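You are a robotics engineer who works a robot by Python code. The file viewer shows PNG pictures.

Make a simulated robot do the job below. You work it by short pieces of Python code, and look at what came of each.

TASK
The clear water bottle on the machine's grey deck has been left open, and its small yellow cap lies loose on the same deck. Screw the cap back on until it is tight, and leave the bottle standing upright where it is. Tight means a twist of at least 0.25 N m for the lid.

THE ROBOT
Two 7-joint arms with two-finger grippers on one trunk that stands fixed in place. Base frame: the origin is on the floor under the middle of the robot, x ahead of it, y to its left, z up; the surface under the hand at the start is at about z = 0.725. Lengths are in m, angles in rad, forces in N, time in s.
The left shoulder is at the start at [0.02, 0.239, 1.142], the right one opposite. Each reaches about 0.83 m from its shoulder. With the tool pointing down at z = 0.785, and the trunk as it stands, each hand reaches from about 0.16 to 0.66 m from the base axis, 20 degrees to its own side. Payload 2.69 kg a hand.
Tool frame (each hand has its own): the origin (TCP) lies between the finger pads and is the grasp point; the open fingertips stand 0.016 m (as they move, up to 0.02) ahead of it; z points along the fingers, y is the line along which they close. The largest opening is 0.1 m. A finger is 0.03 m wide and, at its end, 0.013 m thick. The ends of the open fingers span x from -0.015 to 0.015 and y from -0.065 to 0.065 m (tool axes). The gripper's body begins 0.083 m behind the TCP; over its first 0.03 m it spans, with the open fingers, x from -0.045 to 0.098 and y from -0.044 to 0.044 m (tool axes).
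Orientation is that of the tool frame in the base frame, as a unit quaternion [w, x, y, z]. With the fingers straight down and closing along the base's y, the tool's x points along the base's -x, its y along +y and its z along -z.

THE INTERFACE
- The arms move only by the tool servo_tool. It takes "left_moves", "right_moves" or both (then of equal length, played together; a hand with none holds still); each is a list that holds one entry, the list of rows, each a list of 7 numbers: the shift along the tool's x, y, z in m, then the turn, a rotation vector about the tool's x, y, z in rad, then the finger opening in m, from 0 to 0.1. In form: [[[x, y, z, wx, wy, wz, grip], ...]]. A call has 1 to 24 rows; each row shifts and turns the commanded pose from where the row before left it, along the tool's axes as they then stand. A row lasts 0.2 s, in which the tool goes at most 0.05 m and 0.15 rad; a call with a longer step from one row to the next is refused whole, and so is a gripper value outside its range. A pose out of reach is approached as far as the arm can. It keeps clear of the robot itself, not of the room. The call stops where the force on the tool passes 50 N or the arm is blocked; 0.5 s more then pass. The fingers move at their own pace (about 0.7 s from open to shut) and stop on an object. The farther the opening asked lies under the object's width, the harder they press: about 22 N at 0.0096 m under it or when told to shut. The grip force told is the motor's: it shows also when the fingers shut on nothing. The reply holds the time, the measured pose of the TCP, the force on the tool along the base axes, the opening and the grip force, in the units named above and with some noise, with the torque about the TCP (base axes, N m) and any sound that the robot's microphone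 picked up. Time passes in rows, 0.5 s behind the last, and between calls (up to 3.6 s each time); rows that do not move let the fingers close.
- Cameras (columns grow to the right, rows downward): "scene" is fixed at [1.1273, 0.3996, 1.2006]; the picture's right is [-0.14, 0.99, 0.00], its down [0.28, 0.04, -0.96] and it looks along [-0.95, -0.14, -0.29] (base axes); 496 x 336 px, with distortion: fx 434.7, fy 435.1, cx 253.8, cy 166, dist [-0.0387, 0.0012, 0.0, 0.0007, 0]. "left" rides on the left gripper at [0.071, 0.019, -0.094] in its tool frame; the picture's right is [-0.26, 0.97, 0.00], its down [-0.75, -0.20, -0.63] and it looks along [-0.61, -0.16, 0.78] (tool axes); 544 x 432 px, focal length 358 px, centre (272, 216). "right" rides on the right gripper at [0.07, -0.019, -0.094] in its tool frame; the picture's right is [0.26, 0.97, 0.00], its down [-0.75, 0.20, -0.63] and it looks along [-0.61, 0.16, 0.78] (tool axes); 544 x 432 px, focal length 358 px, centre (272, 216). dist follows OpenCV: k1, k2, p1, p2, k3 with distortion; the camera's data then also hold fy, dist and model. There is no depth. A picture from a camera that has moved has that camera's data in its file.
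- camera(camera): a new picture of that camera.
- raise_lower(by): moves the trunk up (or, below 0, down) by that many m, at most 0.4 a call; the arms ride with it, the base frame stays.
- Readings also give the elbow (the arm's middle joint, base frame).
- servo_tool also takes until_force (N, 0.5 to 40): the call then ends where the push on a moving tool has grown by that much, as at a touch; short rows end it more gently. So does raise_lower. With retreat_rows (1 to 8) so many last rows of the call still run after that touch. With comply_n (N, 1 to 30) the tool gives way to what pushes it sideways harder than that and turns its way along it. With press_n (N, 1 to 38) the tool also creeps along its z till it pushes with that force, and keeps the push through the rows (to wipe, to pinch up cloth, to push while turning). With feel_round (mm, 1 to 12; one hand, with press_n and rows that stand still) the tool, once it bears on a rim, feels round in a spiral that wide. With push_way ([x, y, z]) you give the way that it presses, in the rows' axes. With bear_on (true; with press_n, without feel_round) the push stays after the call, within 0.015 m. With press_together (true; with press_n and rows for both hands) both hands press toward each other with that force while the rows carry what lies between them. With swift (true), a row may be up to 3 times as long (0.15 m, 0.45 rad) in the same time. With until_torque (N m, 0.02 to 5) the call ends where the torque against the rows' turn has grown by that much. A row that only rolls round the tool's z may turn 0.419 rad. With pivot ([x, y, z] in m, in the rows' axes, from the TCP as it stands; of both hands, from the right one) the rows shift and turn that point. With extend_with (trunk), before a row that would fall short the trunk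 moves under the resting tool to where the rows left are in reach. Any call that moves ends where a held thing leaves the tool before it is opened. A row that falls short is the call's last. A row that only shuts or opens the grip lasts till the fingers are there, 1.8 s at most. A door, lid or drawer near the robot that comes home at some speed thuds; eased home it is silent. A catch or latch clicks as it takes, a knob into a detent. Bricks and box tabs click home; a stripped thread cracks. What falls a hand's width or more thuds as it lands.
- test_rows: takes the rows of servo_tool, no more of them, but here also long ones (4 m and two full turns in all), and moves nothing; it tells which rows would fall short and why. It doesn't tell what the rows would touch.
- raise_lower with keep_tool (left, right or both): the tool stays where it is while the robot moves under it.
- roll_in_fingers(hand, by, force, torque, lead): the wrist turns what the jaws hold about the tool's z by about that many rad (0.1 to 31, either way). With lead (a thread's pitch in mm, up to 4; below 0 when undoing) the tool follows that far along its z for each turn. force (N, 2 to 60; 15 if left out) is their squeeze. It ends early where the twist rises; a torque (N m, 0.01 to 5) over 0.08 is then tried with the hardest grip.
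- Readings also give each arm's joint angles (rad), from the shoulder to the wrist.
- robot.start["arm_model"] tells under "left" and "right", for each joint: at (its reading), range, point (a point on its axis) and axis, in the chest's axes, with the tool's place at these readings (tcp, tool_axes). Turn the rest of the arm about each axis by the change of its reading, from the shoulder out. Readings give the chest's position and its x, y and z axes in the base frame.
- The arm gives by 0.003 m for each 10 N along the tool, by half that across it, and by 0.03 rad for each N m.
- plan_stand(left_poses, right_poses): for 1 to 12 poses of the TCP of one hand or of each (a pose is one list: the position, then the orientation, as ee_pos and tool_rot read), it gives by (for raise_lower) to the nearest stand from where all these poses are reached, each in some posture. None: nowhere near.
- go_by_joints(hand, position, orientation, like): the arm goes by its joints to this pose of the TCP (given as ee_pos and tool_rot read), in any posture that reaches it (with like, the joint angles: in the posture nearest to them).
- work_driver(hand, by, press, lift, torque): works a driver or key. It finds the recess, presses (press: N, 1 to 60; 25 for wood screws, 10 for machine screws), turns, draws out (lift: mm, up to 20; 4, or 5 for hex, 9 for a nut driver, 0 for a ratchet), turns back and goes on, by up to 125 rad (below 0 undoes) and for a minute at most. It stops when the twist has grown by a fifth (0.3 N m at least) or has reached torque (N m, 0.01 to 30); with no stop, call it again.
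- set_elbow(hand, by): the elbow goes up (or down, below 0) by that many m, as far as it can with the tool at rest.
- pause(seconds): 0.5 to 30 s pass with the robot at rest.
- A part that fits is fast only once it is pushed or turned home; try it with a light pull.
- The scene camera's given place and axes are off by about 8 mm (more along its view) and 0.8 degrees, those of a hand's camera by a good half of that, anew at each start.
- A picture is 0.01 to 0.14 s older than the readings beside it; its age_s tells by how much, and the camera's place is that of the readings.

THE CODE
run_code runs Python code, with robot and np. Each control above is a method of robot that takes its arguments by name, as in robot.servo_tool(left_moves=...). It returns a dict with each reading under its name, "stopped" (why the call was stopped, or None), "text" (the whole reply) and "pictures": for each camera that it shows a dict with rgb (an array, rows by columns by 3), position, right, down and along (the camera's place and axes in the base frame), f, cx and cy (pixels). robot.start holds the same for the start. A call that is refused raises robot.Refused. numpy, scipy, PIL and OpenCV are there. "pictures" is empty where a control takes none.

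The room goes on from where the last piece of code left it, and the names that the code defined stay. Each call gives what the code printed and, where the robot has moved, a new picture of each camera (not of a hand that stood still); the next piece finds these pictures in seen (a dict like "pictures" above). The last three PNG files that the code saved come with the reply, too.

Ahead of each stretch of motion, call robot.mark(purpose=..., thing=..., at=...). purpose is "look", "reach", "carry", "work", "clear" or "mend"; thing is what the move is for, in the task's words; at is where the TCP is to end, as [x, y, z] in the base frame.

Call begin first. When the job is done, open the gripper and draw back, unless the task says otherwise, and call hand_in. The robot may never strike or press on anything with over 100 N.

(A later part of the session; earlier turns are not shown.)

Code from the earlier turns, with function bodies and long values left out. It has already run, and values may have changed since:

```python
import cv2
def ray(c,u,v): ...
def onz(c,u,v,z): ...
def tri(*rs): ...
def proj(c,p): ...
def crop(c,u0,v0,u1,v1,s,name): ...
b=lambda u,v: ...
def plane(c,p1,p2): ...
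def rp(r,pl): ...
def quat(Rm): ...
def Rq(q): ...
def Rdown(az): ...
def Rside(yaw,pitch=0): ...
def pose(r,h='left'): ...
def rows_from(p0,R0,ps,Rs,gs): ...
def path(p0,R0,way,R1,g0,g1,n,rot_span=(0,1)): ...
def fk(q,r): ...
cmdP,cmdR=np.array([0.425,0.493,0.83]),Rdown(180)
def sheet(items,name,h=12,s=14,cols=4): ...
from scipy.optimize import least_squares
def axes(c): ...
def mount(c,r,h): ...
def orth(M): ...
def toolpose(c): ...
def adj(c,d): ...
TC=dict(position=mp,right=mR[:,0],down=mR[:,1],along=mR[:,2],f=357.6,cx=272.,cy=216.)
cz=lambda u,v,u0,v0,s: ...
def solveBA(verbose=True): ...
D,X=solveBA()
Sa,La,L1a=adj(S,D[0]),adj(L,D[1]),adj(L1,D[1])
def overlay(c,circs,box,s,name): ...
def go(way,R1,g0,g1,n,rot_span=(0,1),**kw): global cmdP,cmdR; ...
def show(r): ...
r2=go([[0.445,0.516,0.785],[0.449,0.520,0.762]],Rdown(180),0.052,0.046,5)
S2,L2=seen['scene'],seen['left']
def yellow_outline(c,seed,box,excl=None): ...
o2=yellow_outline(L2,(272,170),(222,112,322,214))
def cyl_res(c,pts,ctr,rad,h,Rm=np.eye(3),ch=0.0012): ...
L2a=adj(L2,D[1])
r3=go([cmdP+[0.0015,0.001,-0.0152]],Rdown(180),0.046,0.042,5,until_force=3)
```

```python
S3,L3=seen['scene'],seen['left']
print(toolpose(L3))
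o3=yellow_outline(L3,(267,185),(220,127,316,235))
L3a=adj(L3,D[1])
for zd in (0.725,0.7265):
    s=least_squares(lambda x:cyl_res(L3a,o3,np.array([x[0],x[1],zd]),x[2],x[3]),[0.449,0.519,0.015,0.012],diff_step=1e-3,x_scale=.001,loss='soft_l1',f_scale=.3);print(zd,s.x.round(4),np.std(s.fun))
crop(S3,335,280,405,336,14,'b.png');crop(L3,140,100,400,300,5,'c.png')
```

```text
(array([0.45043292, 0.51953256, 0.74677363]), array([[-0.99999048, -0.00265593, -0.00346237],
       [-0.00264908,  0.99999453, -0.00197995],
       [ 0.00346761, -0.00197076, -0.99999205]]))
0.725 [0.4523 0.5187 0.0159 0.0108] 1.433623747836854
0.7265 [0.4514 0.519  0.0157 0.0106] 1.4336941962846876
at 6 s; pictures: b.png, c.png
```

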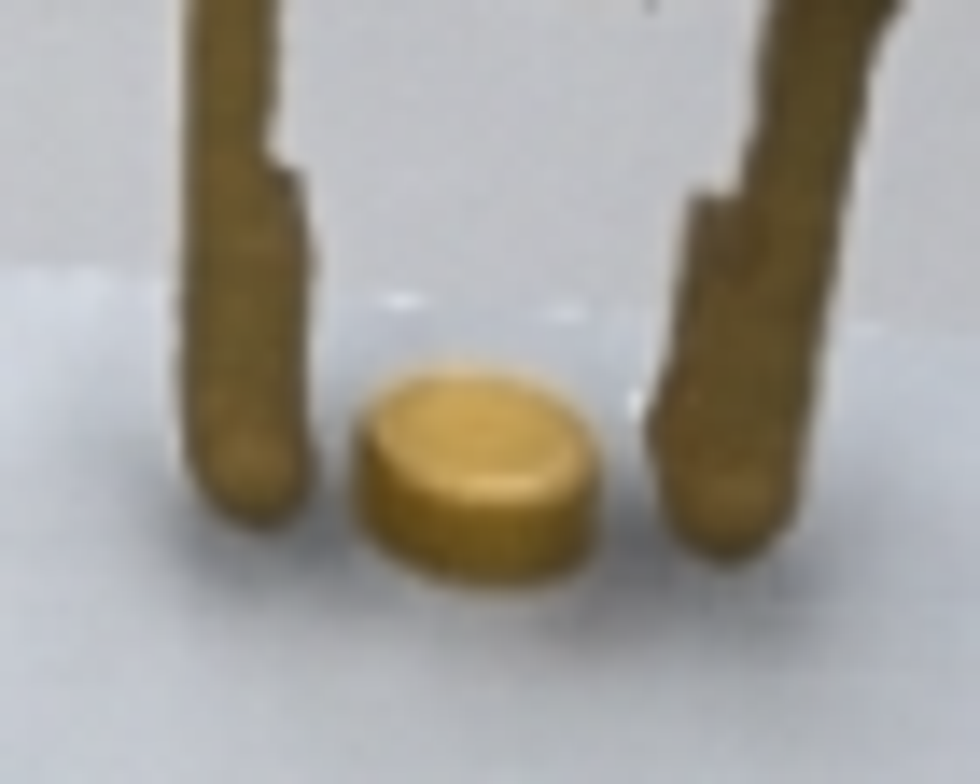

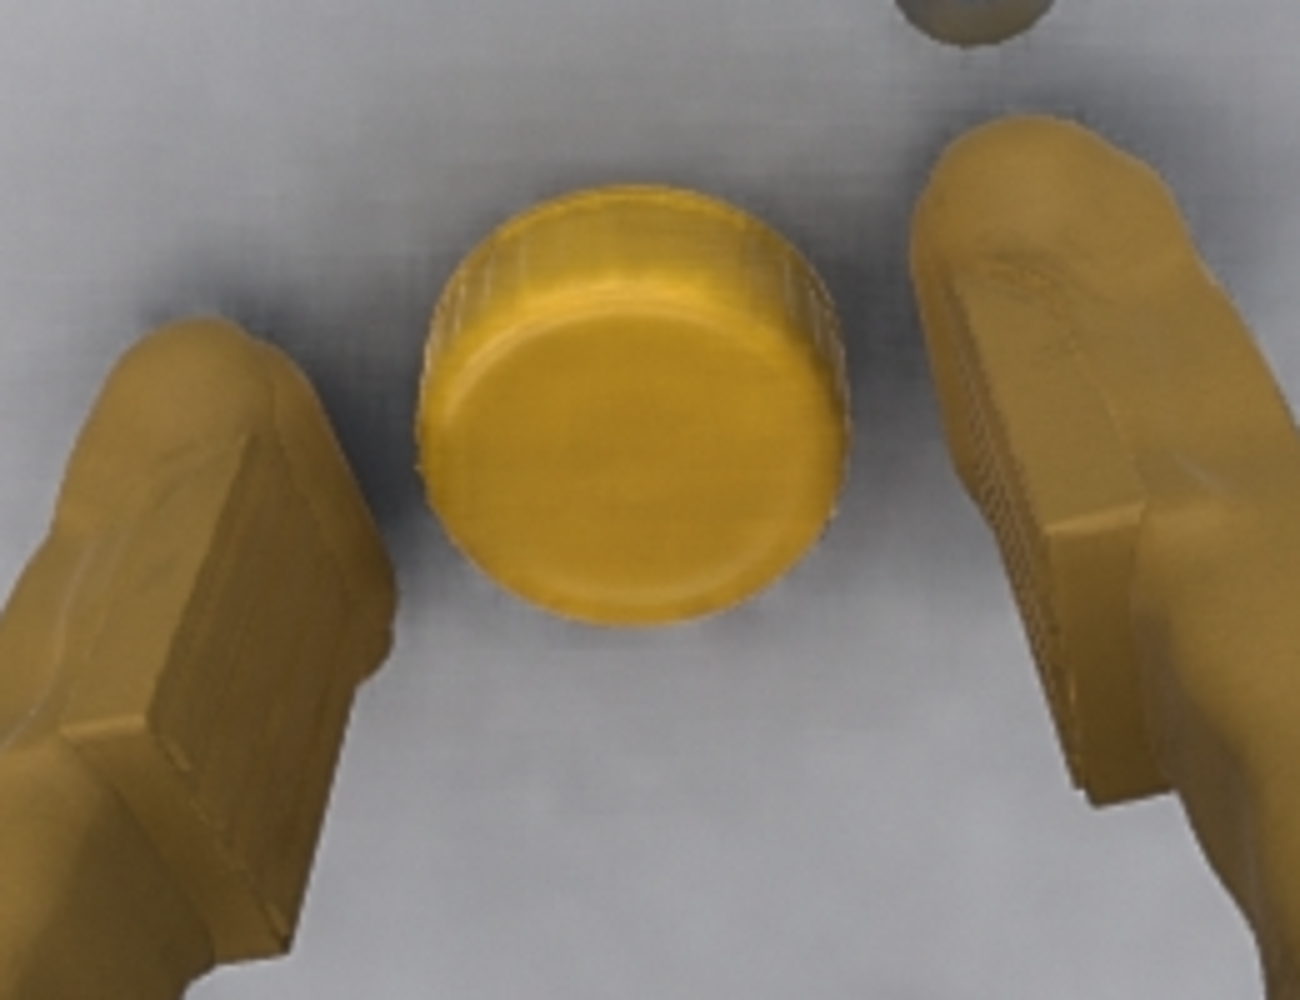

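```python
rr=robot.camera(camera='left');print(rr.keys(),rr['text'])
def avgcam(name,n=8):
    rs=[robot.camera(camera=name) for _ in range(n)];cs=[q['pictures'][name] for q in rs]
    c=dict(cs[0]);c['rgb']=np.mean([q['rgb'] for q in cs],0).round().astype(np.uint8)
    for k in ('position','right','down','along'): c[k]=np.mean([q[k] for q in cs],0)
    c['sd']=np.std([q['position'] for q in cs],0)
    return c,rs
L3m,rs=avgcam('left');print(L3m['sd'],toolpose(L3m))
if 'left_ee_pos' in rs[0]: print(np.mean([q['left_ee_pos'] for q in rs],0),np.std([q['left_ee_pos'] for q in rs],0),rs[-1]['time'])
```

```text
dict_keys(['stopped', 'text', 'taken', 'pictures']) taken
[5.55111512e-17 1.11022302e-16 0.00000000e+00] (array([0.45043292, 0.51953256, 0.74677363]), array([[-0.99999048, -0.00265593, -0.00346237],
       [-0.00264908,  0.99999453, -0.00197995],
       [ 0.00346761, -0.00197076, -0.99999205]]))
at 6 s; pictures: none, as the robot has not moved
```

```python
robot.mark(purpose='reach',thing='small yellow cap',at=[0.449,0.520,0.745])
r4=robot.servo_tool(left_moves=[[[0,0,0.001,0,0,0,0.036],[0,0,0,0,0,0,0.018],[0,0,0,0,0,0,0.018],[0,0,0,0,0,0,0.018]]]);show(r4)
cmdP=cmdP+[0,0,-0.001]
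```

```text
time: 7.5
left_ee_pos: [0.4494, 0.519, 0.7457]
left_tool_rot: [-0.002, 0.001, 1.0, -0.002]
left_ft_force: [0.0, 0.3, 0.7]
left_mean force: [-0.26, 0.59, 1.19]
left_moment: [-0.02, 0.03, 0.0]
left_gripper_width: 0.0316
left_grip_force: 21.8
left_joint angles: [1.859, 0.494, -0.283, 1.276, 0.283, -0.559, -0.789]
left_elbow: [0.2948, 0.3964, 1.1914]
left joints allow a turn about the tool's z of: [2.967, -4.189]
at 8 s; pictures: scene, left
```

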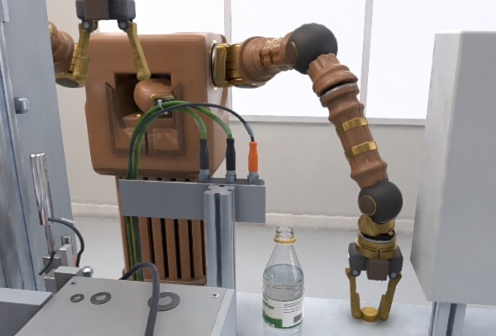

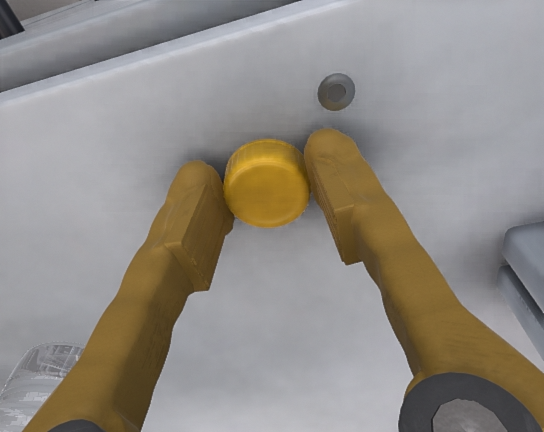

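```python
S4,L4=seen['scene'],seen['left']
robot.mark(purpose='carry',thing='small yellow cap',at=[0.553,0.370,0.955])
r5=go([[0.452,0.505,0.82],[0.475,0.465,0.95],[0.52,0.408,0.992],[0.554,0.371,0.976]],Rdown(160),0.018,0.018,13,rot_span=(0.3,0.95));show(r5)
S5,_=avgcam('scene');L5,_=avgcam('left')
crop(S5,225,130,345,270,9,'b.png');crop(L5,170,80,380,260,6,'c.png')
```

```text
time: 10.6
left_ee_pos: [0.5528, 0.3694, 0.976]
left_tool_rot: [0.0, 0.176, 0.984, 0.0]
left_ft_force: [-0.1, -0.3, 0.3]
left_moment: [-0.01, 0.01, -0.01]
left_gripper_width: 0.0316
left_grip_force: 22.1
left_joint angles: [2.278, 0.101, -0.288, 1.295, 0.19, -0.981, -0.721]
left_elbow: [0.2844, 0.2802, 1.3279]
left joints allow a turn about the tool's z of: [2.793, -4.189]
at 11 s; pictures: scene, left, b.png, c.png
```

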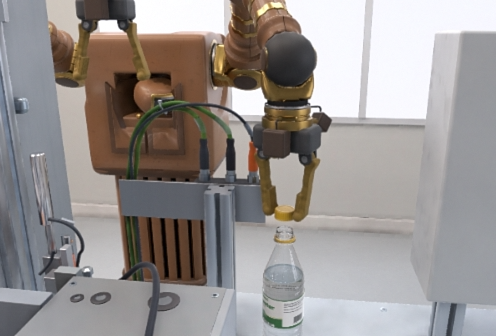

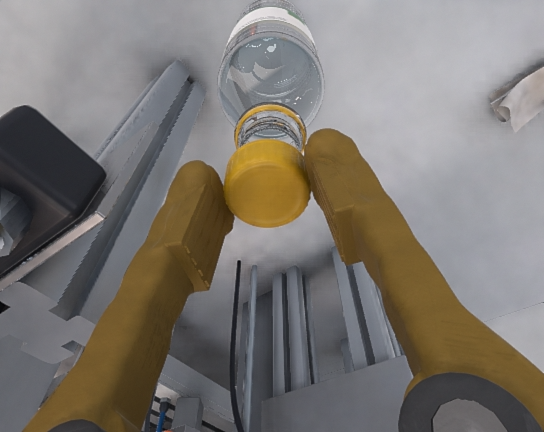

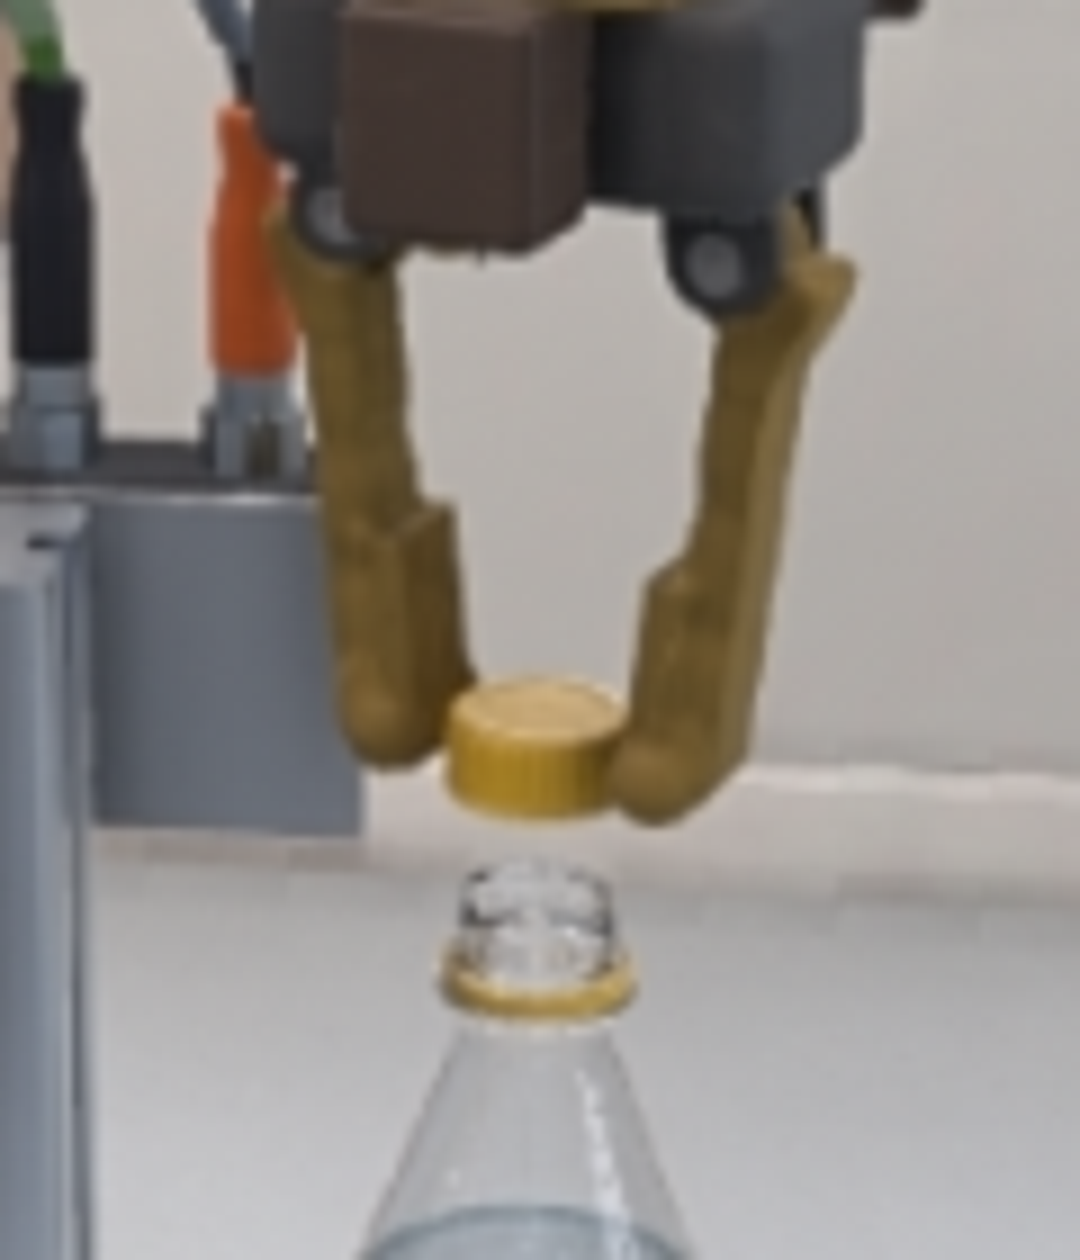

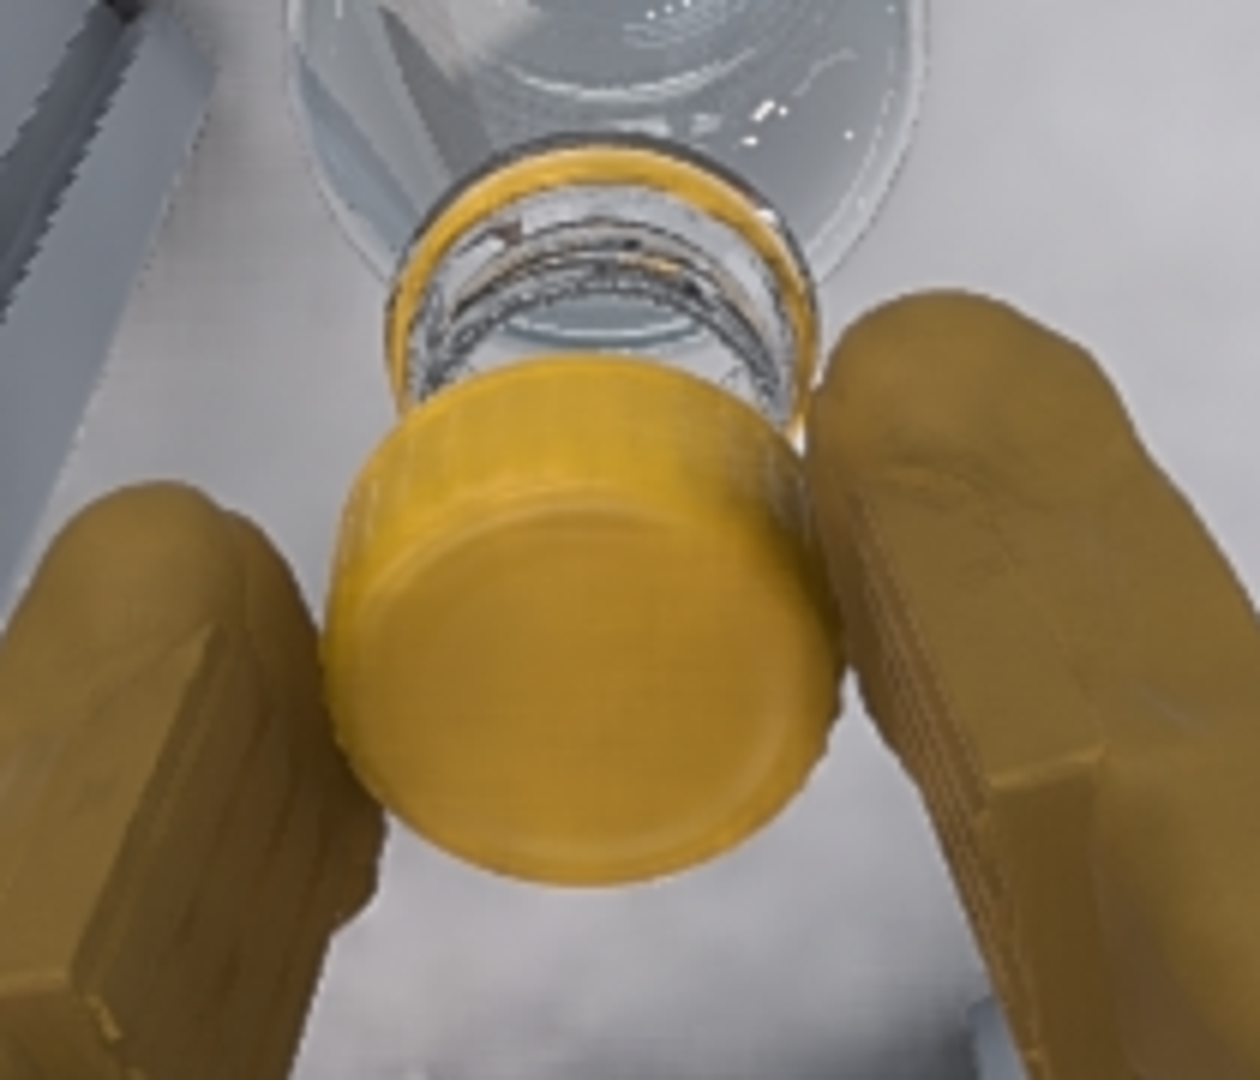

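```python
Ta=adj(TC,D[1]);Sa5=adj(S5,D[0])
k=lambda u,v:cz(u,v,170,80,6)
cappts=np.array([k(*q) for q in [(590,354),(480,372),(420,402),(372,452),(700,372),(770,415),(590,886),(450,855),(390,810),(720,858),(800,790),(324,640),(335,550)]])
for zb in (0.019,0.0205,0.022):
    s=least_squares(lambda x:cyl_res(Ta,cappts,np.array([x[0]-.1,x[1]-.1,zb]),x[2],x[3],np.diag([1,-1,-1.])),[0.1,0.1,0.015,0.012],diff_step=1e-3,x_scale=.001);print('cap in tool',zb,(s.x-[.1,.1,0,0]).round(4),np.std(s.fun))
ringpts=[k(*q) for q in [(600,131),(500,153),(430,215),(388,320),(700,154),(780,222),(818,320)]]
def circfit(c,pts,z):
    Q=np.array([onz(c,u,v,z)[:2] for u,v in pts]);s=least_squares(lambda x:np.linalg.norm(Q-x[:2],axis=1)-x[2],np.r_[Q.mean(0),0.015]);return s.x.round(4),np.std(s.fun).round(5)
for z in (0.052,0.054,0.056): print('ring in tool',z,circfit(Ta,ringpts,z))
p5,R5=pose(r5);print(toolpose(L5)[0])
overlay(Sa5,[(p5-[0,0,.0205],.0153),(p5-[0,0,.0085],.0143),([.553,.370,.9386],.0125),([.553,.370,.9255],.0155),([.553,.370,.922],.0165)],(265,195,305,255),20,'a.png')
overlay(Ta,[([0,0,.0205],.0153),([0,0,.0085],.0143),([0,0,.0374],.0125),([0,0,.054],.0165),([0,0,.112],.029)],(205,20,335,235),6,'b.png')
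L5a=adj(L5,D[1]);print('plate corner',onz(L5a,104,217,0.993),tri(ray(L5a,104,217),ray(Sa,*b(797,556)),ray(La,*b(690,938))))
```

```text
cap in tool 0.019 [-0.0005  0.0001  0.0154  0.0126] 0.43587583921637874
cap in tool 0.0205 [-0.0014 -0.0002  0.0156  0.0127] 0.4358727753328705
cap in tool 0.022 [-0.0023 -0.0004  0.0158  0.0129] 0.43587605711631794
ring in tool 0.052 (array([-0.001 ,  0.0008,  0.0159]), np.float64(0.00011))
ring in tool 0.054 (array([-0.002 ,  0.0005,  0.0161]), np.float64(0.00011))
ring in tool 0.056 (array([-0.0029,  0.0002,  0.0163]), np.float64(0.00011))
[0.55221661 0.37103301 0.97683842]
Traceback (most recent call last):
  File "code18", line 13, in <module>
    overlay(Ta,[([0,0,.0205],.0153),([0,0,.0085],.0143),([0,0,.0374],.0125),([0,0,.054],.0165),([0,0,.112],.029)],(205,20,335,235),6,'b.png')
    ~~~~~~~^^^^^^^^^^^^^^^^^^^^^^^^^^^^^^^^^^^^^^^^^^^^^^^^^^^^^^^^^^^^^^^^^^^^^^^^^^^^^^^^^^^^^^^^^^^^^^^^^^^^^^^^^^^^^^^^^^^^^^^^^^^^^^^^^^
  File "code10", line 9, in overlay
    im=Image.fromarray(c['rgb'][v0:v1,u0:u1]).resize(((u1-u0)*s,(v1-v0)*s),Image.BICUBIC);d=ImageDraw.Draw(im)
                       ~^^^^^^^
KeyError: 'rgb'
at 11 s; pictures: a.png
```

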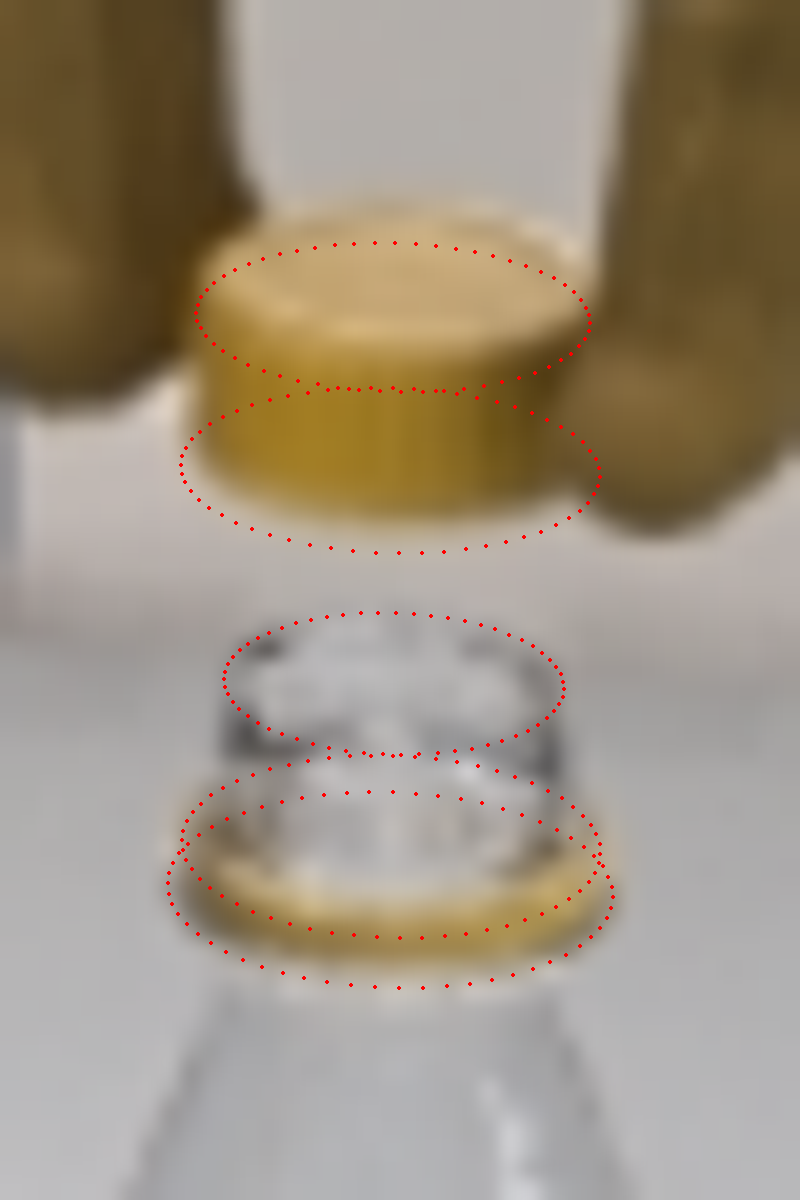

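```python
robot.mark(purpose='carry',thing='small yellow cap',at=[0.554,0.370,0.951])
ps=[cmdP+[0.0012*min(1,i/2),-0.0002*min(1,i/2),-dz] for i,dz in enumerate([0.005,0.010,0.014,0.017,0.019,0.021,0.023,0.025,0.027,0.029,0.031],1)]
r6=robot.servo_tool(left_moves=[rows_from(cmdP,cmdR,ps,[cmdR]*len(ps),[0.018]*len(ps))],until_force=3);show(r6)
S6,_=avgcam('scene',2);L6,_=avgcam('left',2)
crop(S6,250,185,320,265,14,'b.png');crop(L6,170,80,380,260,6,'c.png')
```

```text
time: 13.0
left_ee_pos: [0.5536, 0.3697, 0.9519]
left_tool_rot: [0.0, 0.176, 0.984, 0.0]
left_ft_force: [0.5, 0.3, 1.1]
left_moment: [-0.03, 0.01, -0.02]
left_gripper_width: 0.0316
left_grip_force: 22.3
left_joint angles: [2.231, 0.112, -0.276, 1.293, 0.194, -0.934, -0.723]
left_elbow: [0.2886, 0.2819, 1.3164]
left joints allow a turn about the tool's z of: [2.793, -4.189]
stopped in row 9 (left hand): the force on the tool changed by as much as was asked; the commanded pose now lies on the row's line, as far along as the tool got
at 13 s; pictures: scene, left, b.png, c.png
```

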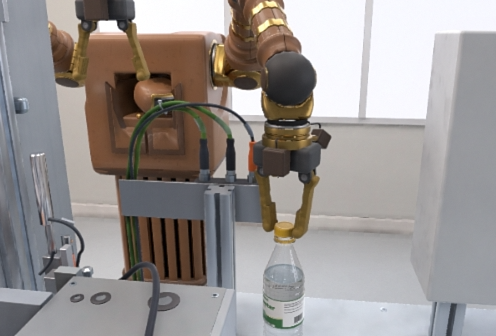

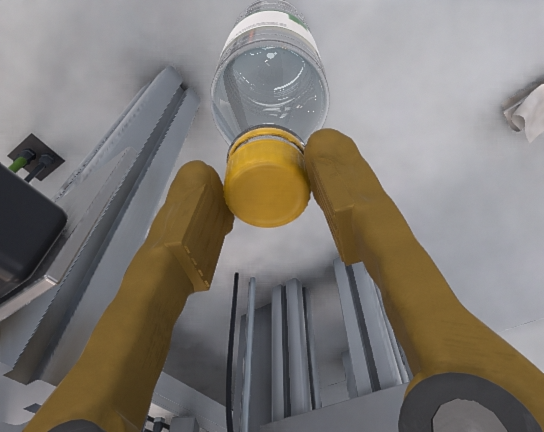

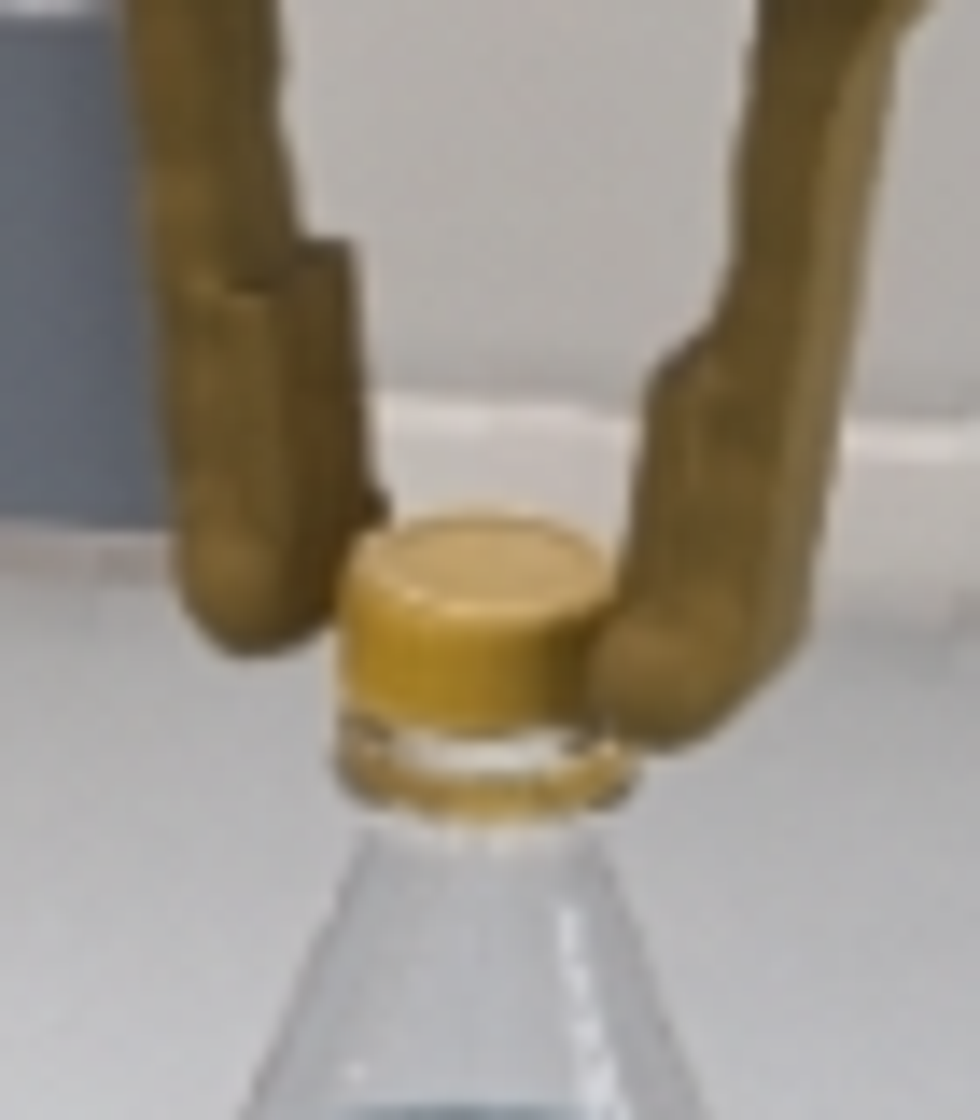

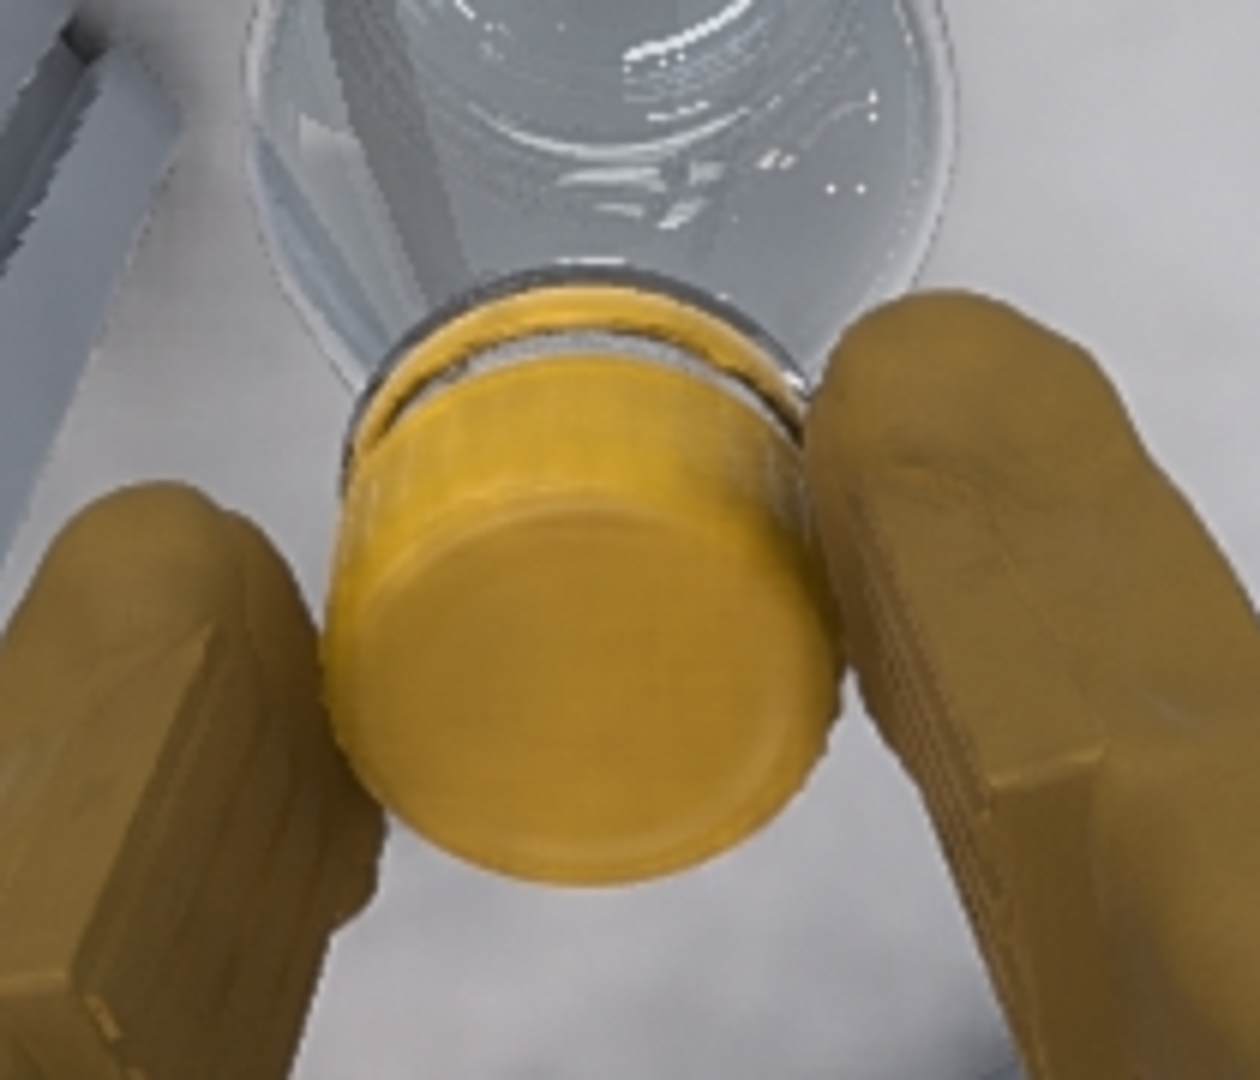

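```python
robot.mark(purpose='work',thing='small yellow cap',at=[0.5537,0.370,0.950])
rows=[[0,0,0,0,0,a,0.018] for a in [0.05,0.15]+[0.26]*9+[0.16]]
r7=robot.servo_tool(left_moves=[rows],press_n=6,until_torque=0.15);show(r7)
S7,_=avgcam('scene',2);L7,_=avgcam('left',2)
crop(S7,240,185,330,336,9,'b.png');crop(L7,170,0,380,260,5,'c.png')
```

```text
time: 16.0
left_ee_pos: [0.554, 0.3699, 0.9497]
left_tool_rot: [0.0, 0.999, 0.047, 0.0]
left_ft_force: [0.2, -1.5, 6.8]
left_moment: [-0.04, -0.03, 0.01]
left_gripper_width: 0.0316
left_grip_force: 21.6
left_joint angles: [2.227, 0.483, 0.26, 1.29, -0.592, -1.012, -2.943]
left_elbow: [0.2637, 0.3834, 1.2956]
left joints allow a turn about the tool's z of: [0.175, -6.283]
at 16 s; pictures: scene, left, b.png, c.png
```

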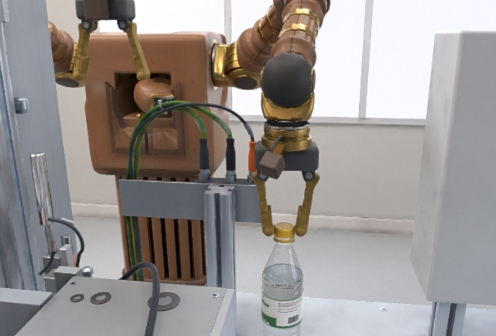

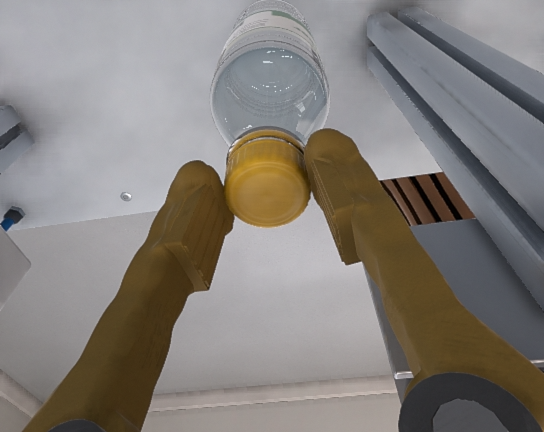

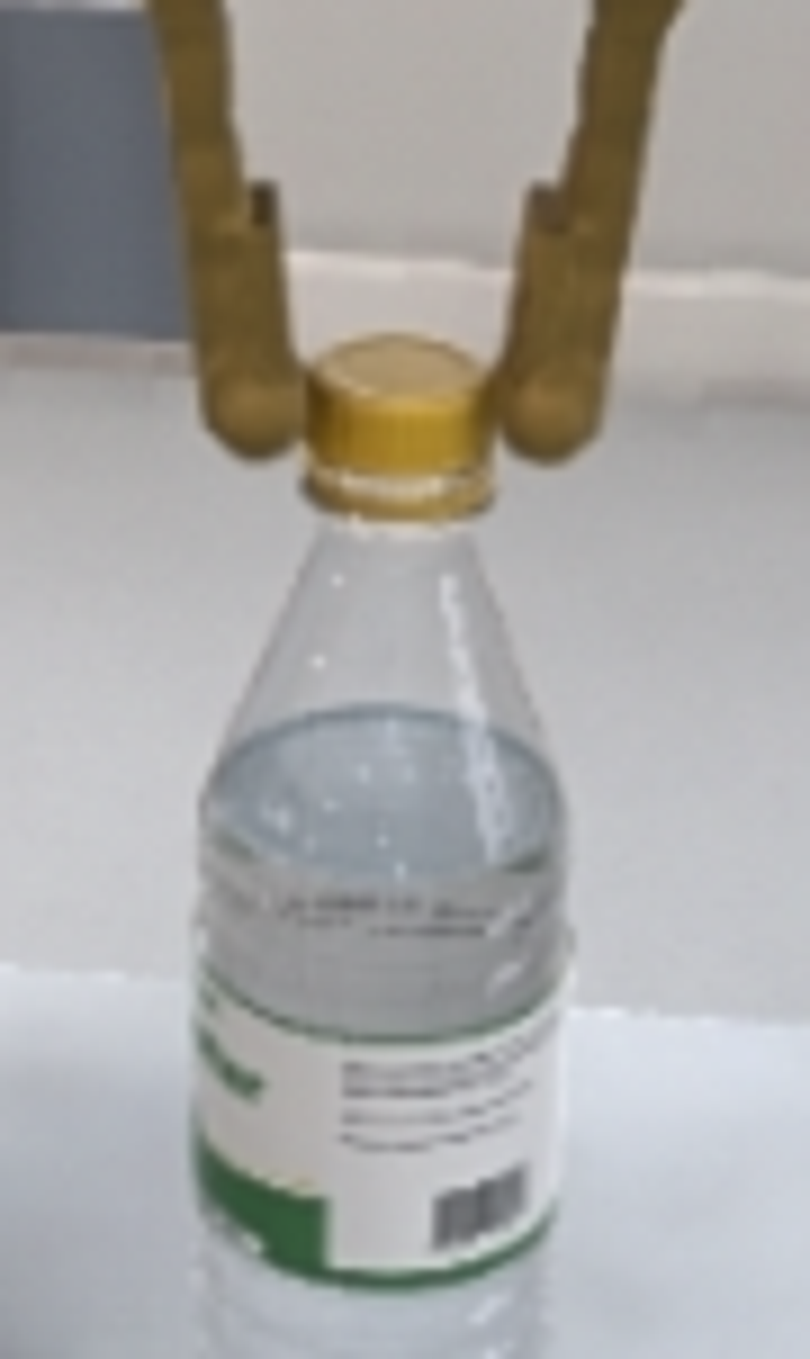

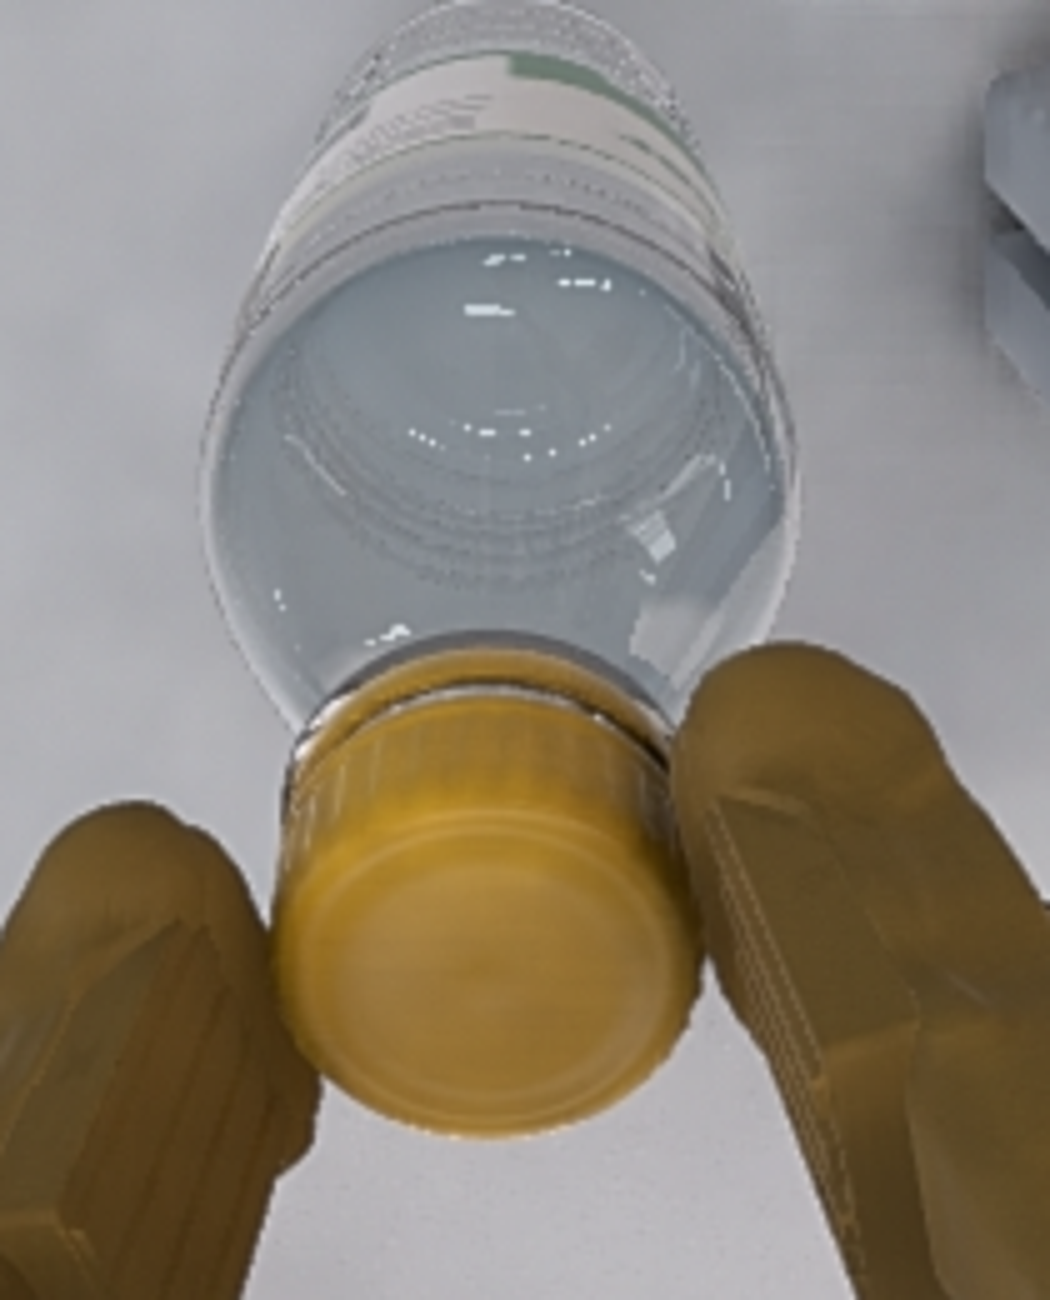

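```python
robot.mark(purpose='work',thing='small yellow cap',at=[0.554,0.369,0.950])
r8=robot.servo_tool(left_moves=[[[0,0.001,-0.0015,0,0,0,0.018],[0,0.001,0,0,0,0,0.046],[0,0,0,0,0,0,0.046]]]);show(r8)
S8,_=avgcam('scene',2);L8,_=avgcam('left',2)
crop(S8,240,185,330,336,9,'b.png');crop(L8,170,80,380,260,6,'c.png')
```

```text
time: 16.8
left_ee_pos: [0.554, 0.369, 0.9486]
left_tool_rot: [0.001, 0.999, 0.046, 0.001]
left_ft_force: [0.2, 0.4, 0.2]
left_moment: [-0.01, -0.01, -0.03]
left_gripper_width: 0.0463
left_grip_force: 0.1
left_joint angles: [2.222, 0.501, 0.288, 1.295, -0.625, -1.018, -2.925]
left_elbow: [0.2671, 0.387, 1.2966]
left joints allow a turn about the tool's z of: [0.175, -6.283]
at 17 s; pictures: scene, left, b.png, c.png
```

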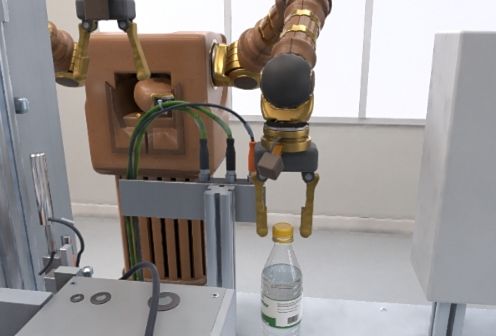

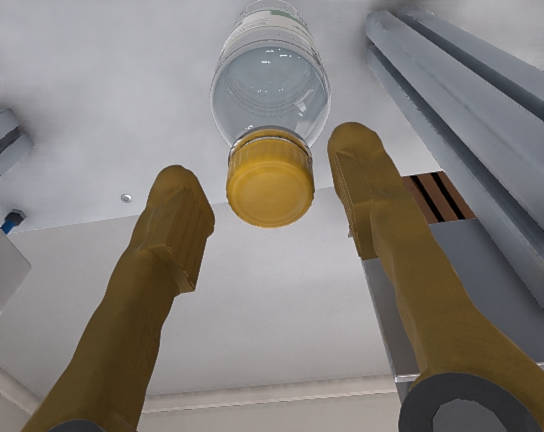

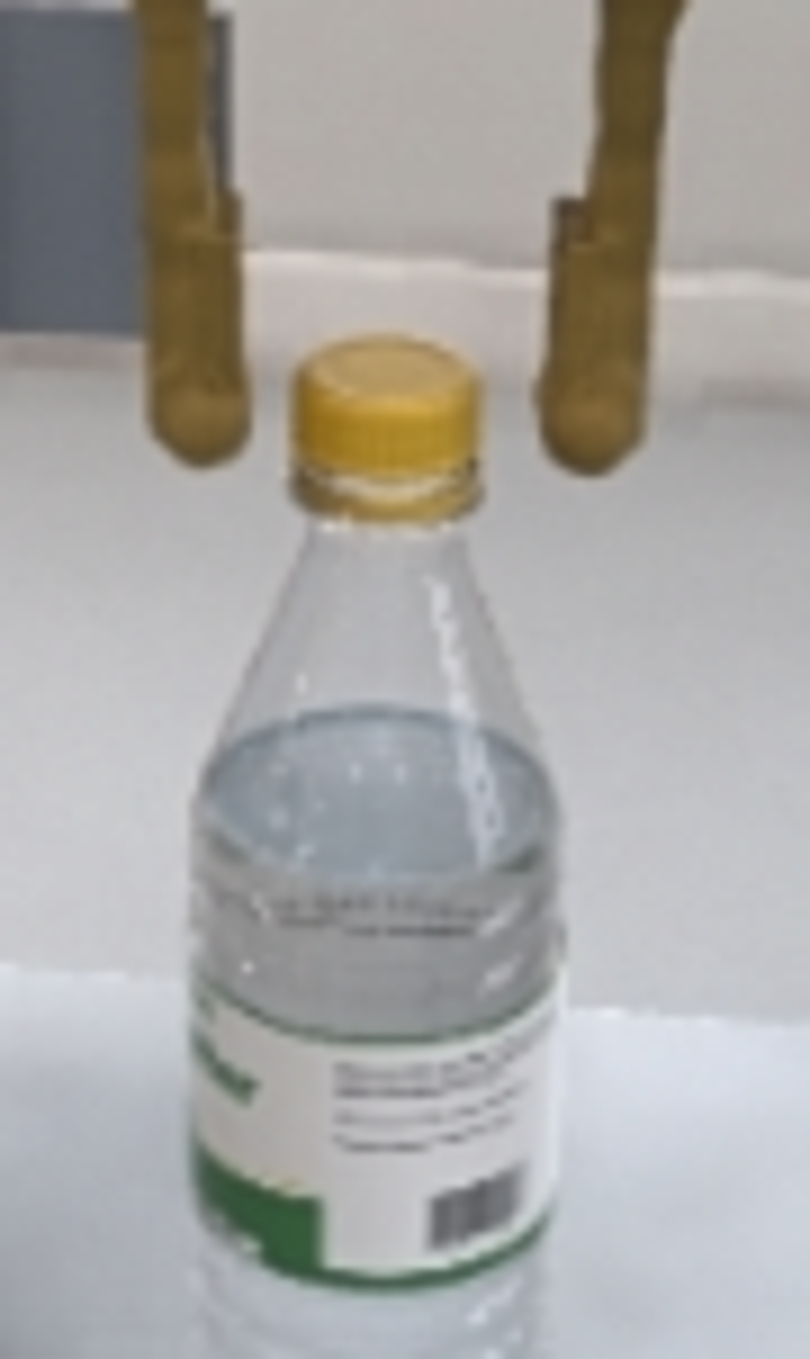

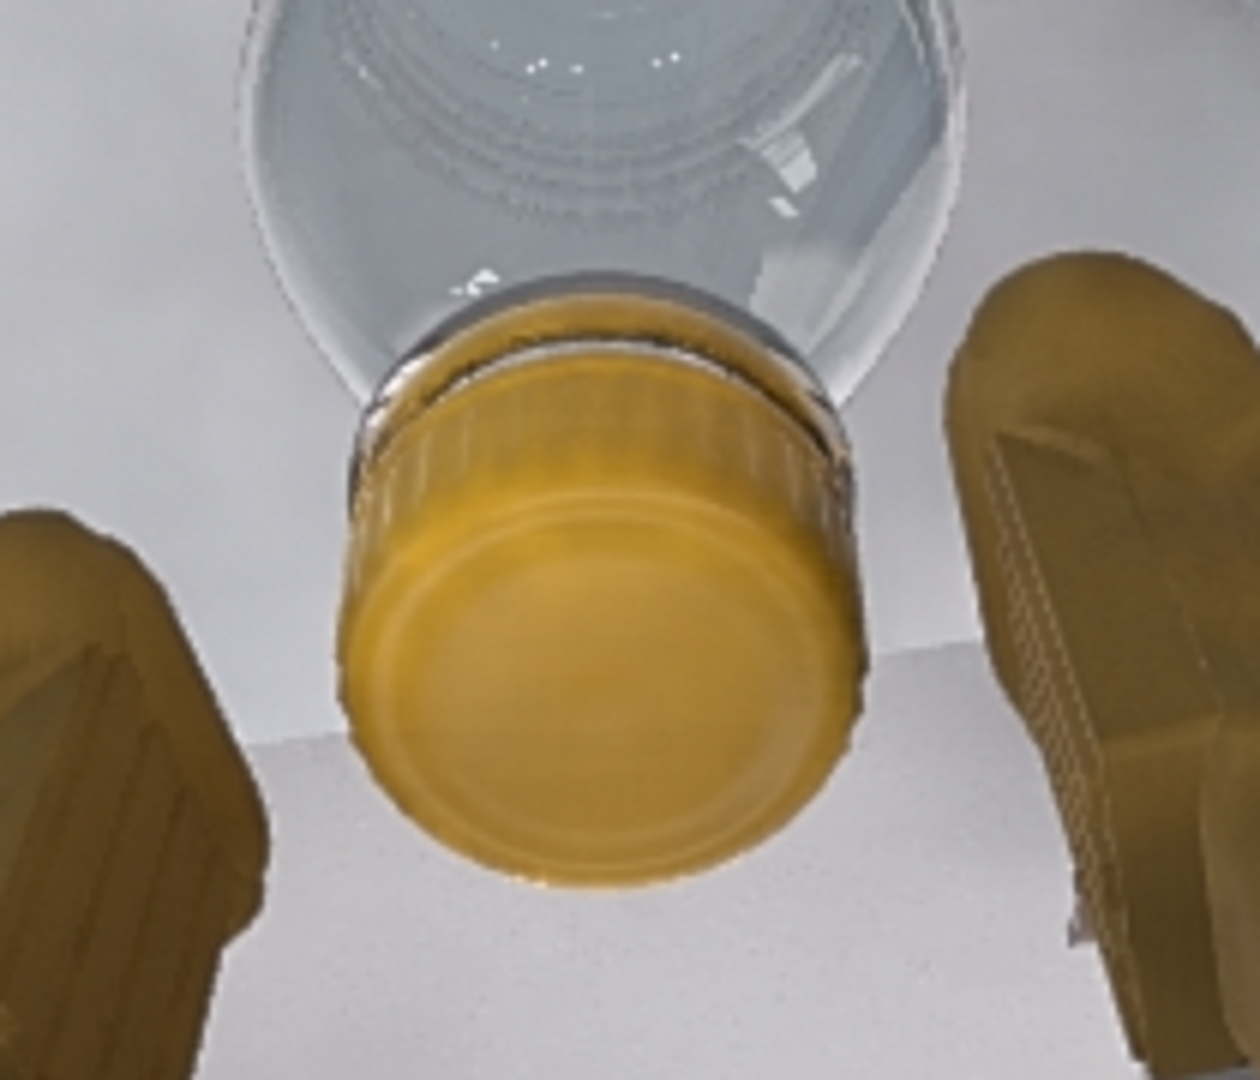

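```python
L5a=adj(L5,D[1]);L6a=adj(L6,D[1]);L8a=adj(L8,D[1])
pc=tri(ray(L5a,104,217),ray(L6a,57,283),ray(Sa,*b(797,556)));print(pc,onz(L5a,104,217,0.993),onz(L6a,57,283,0.993))
gap=np.linalg.norm(pc[0][:2]-[0.554,0.368]);print('corner distance',gap)
if gap>0.044:
    robot.mark(purpose='work',thing='small yellow cap',at=[0.554,0.368,0.9486])
    rows=[[0,0.001,0,0,0,-0.12,0.042]]+[[0,0,0,0,0,-a,0.042] for a in [0.3]+[0.4]*6+[0.23]]
    r9=robot.servo_tool(left_moves=[rows]);show(r9)
    S9,_=avgcam('scene',2);L9,_=avgcam('left',2)
    crop(S9,240,185,330,336,9,'b.png');crop(L9,170,80,380,260,6,'c.png')
```

```text
(array([0.5184, 0.3382, 0.9933]), [0.0011, 0.001, 0.0002]) [0.51940279 0.33870009 0.993     ] [0.51762342 0.33731083 0.993     ]
corner distance 0.04642628565801926
time: 19.1
left_ee_pos: [0.5549, 0.3667, 0.9489]
left_tool_rot: [0.0, -0.001, 1.0, -0.003]
left_ft_force: [-0.3, 0.0, -1.0]
left_moment: [0.0, 0.0, 0.02]
left_gripper_width: 0.0423
left_grip_force: 0.1
left_joint angles: [2.224, 0.117, -0.264, 1.292, 0.183, -0.927, -0.361]
left_elbow: [0.292, 0.2844, 1.3153]
left joints allow a turn about the tool's z of: [3.142, -3.84]
at 19 s; pictures: scene, left, b.png, c.png
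```

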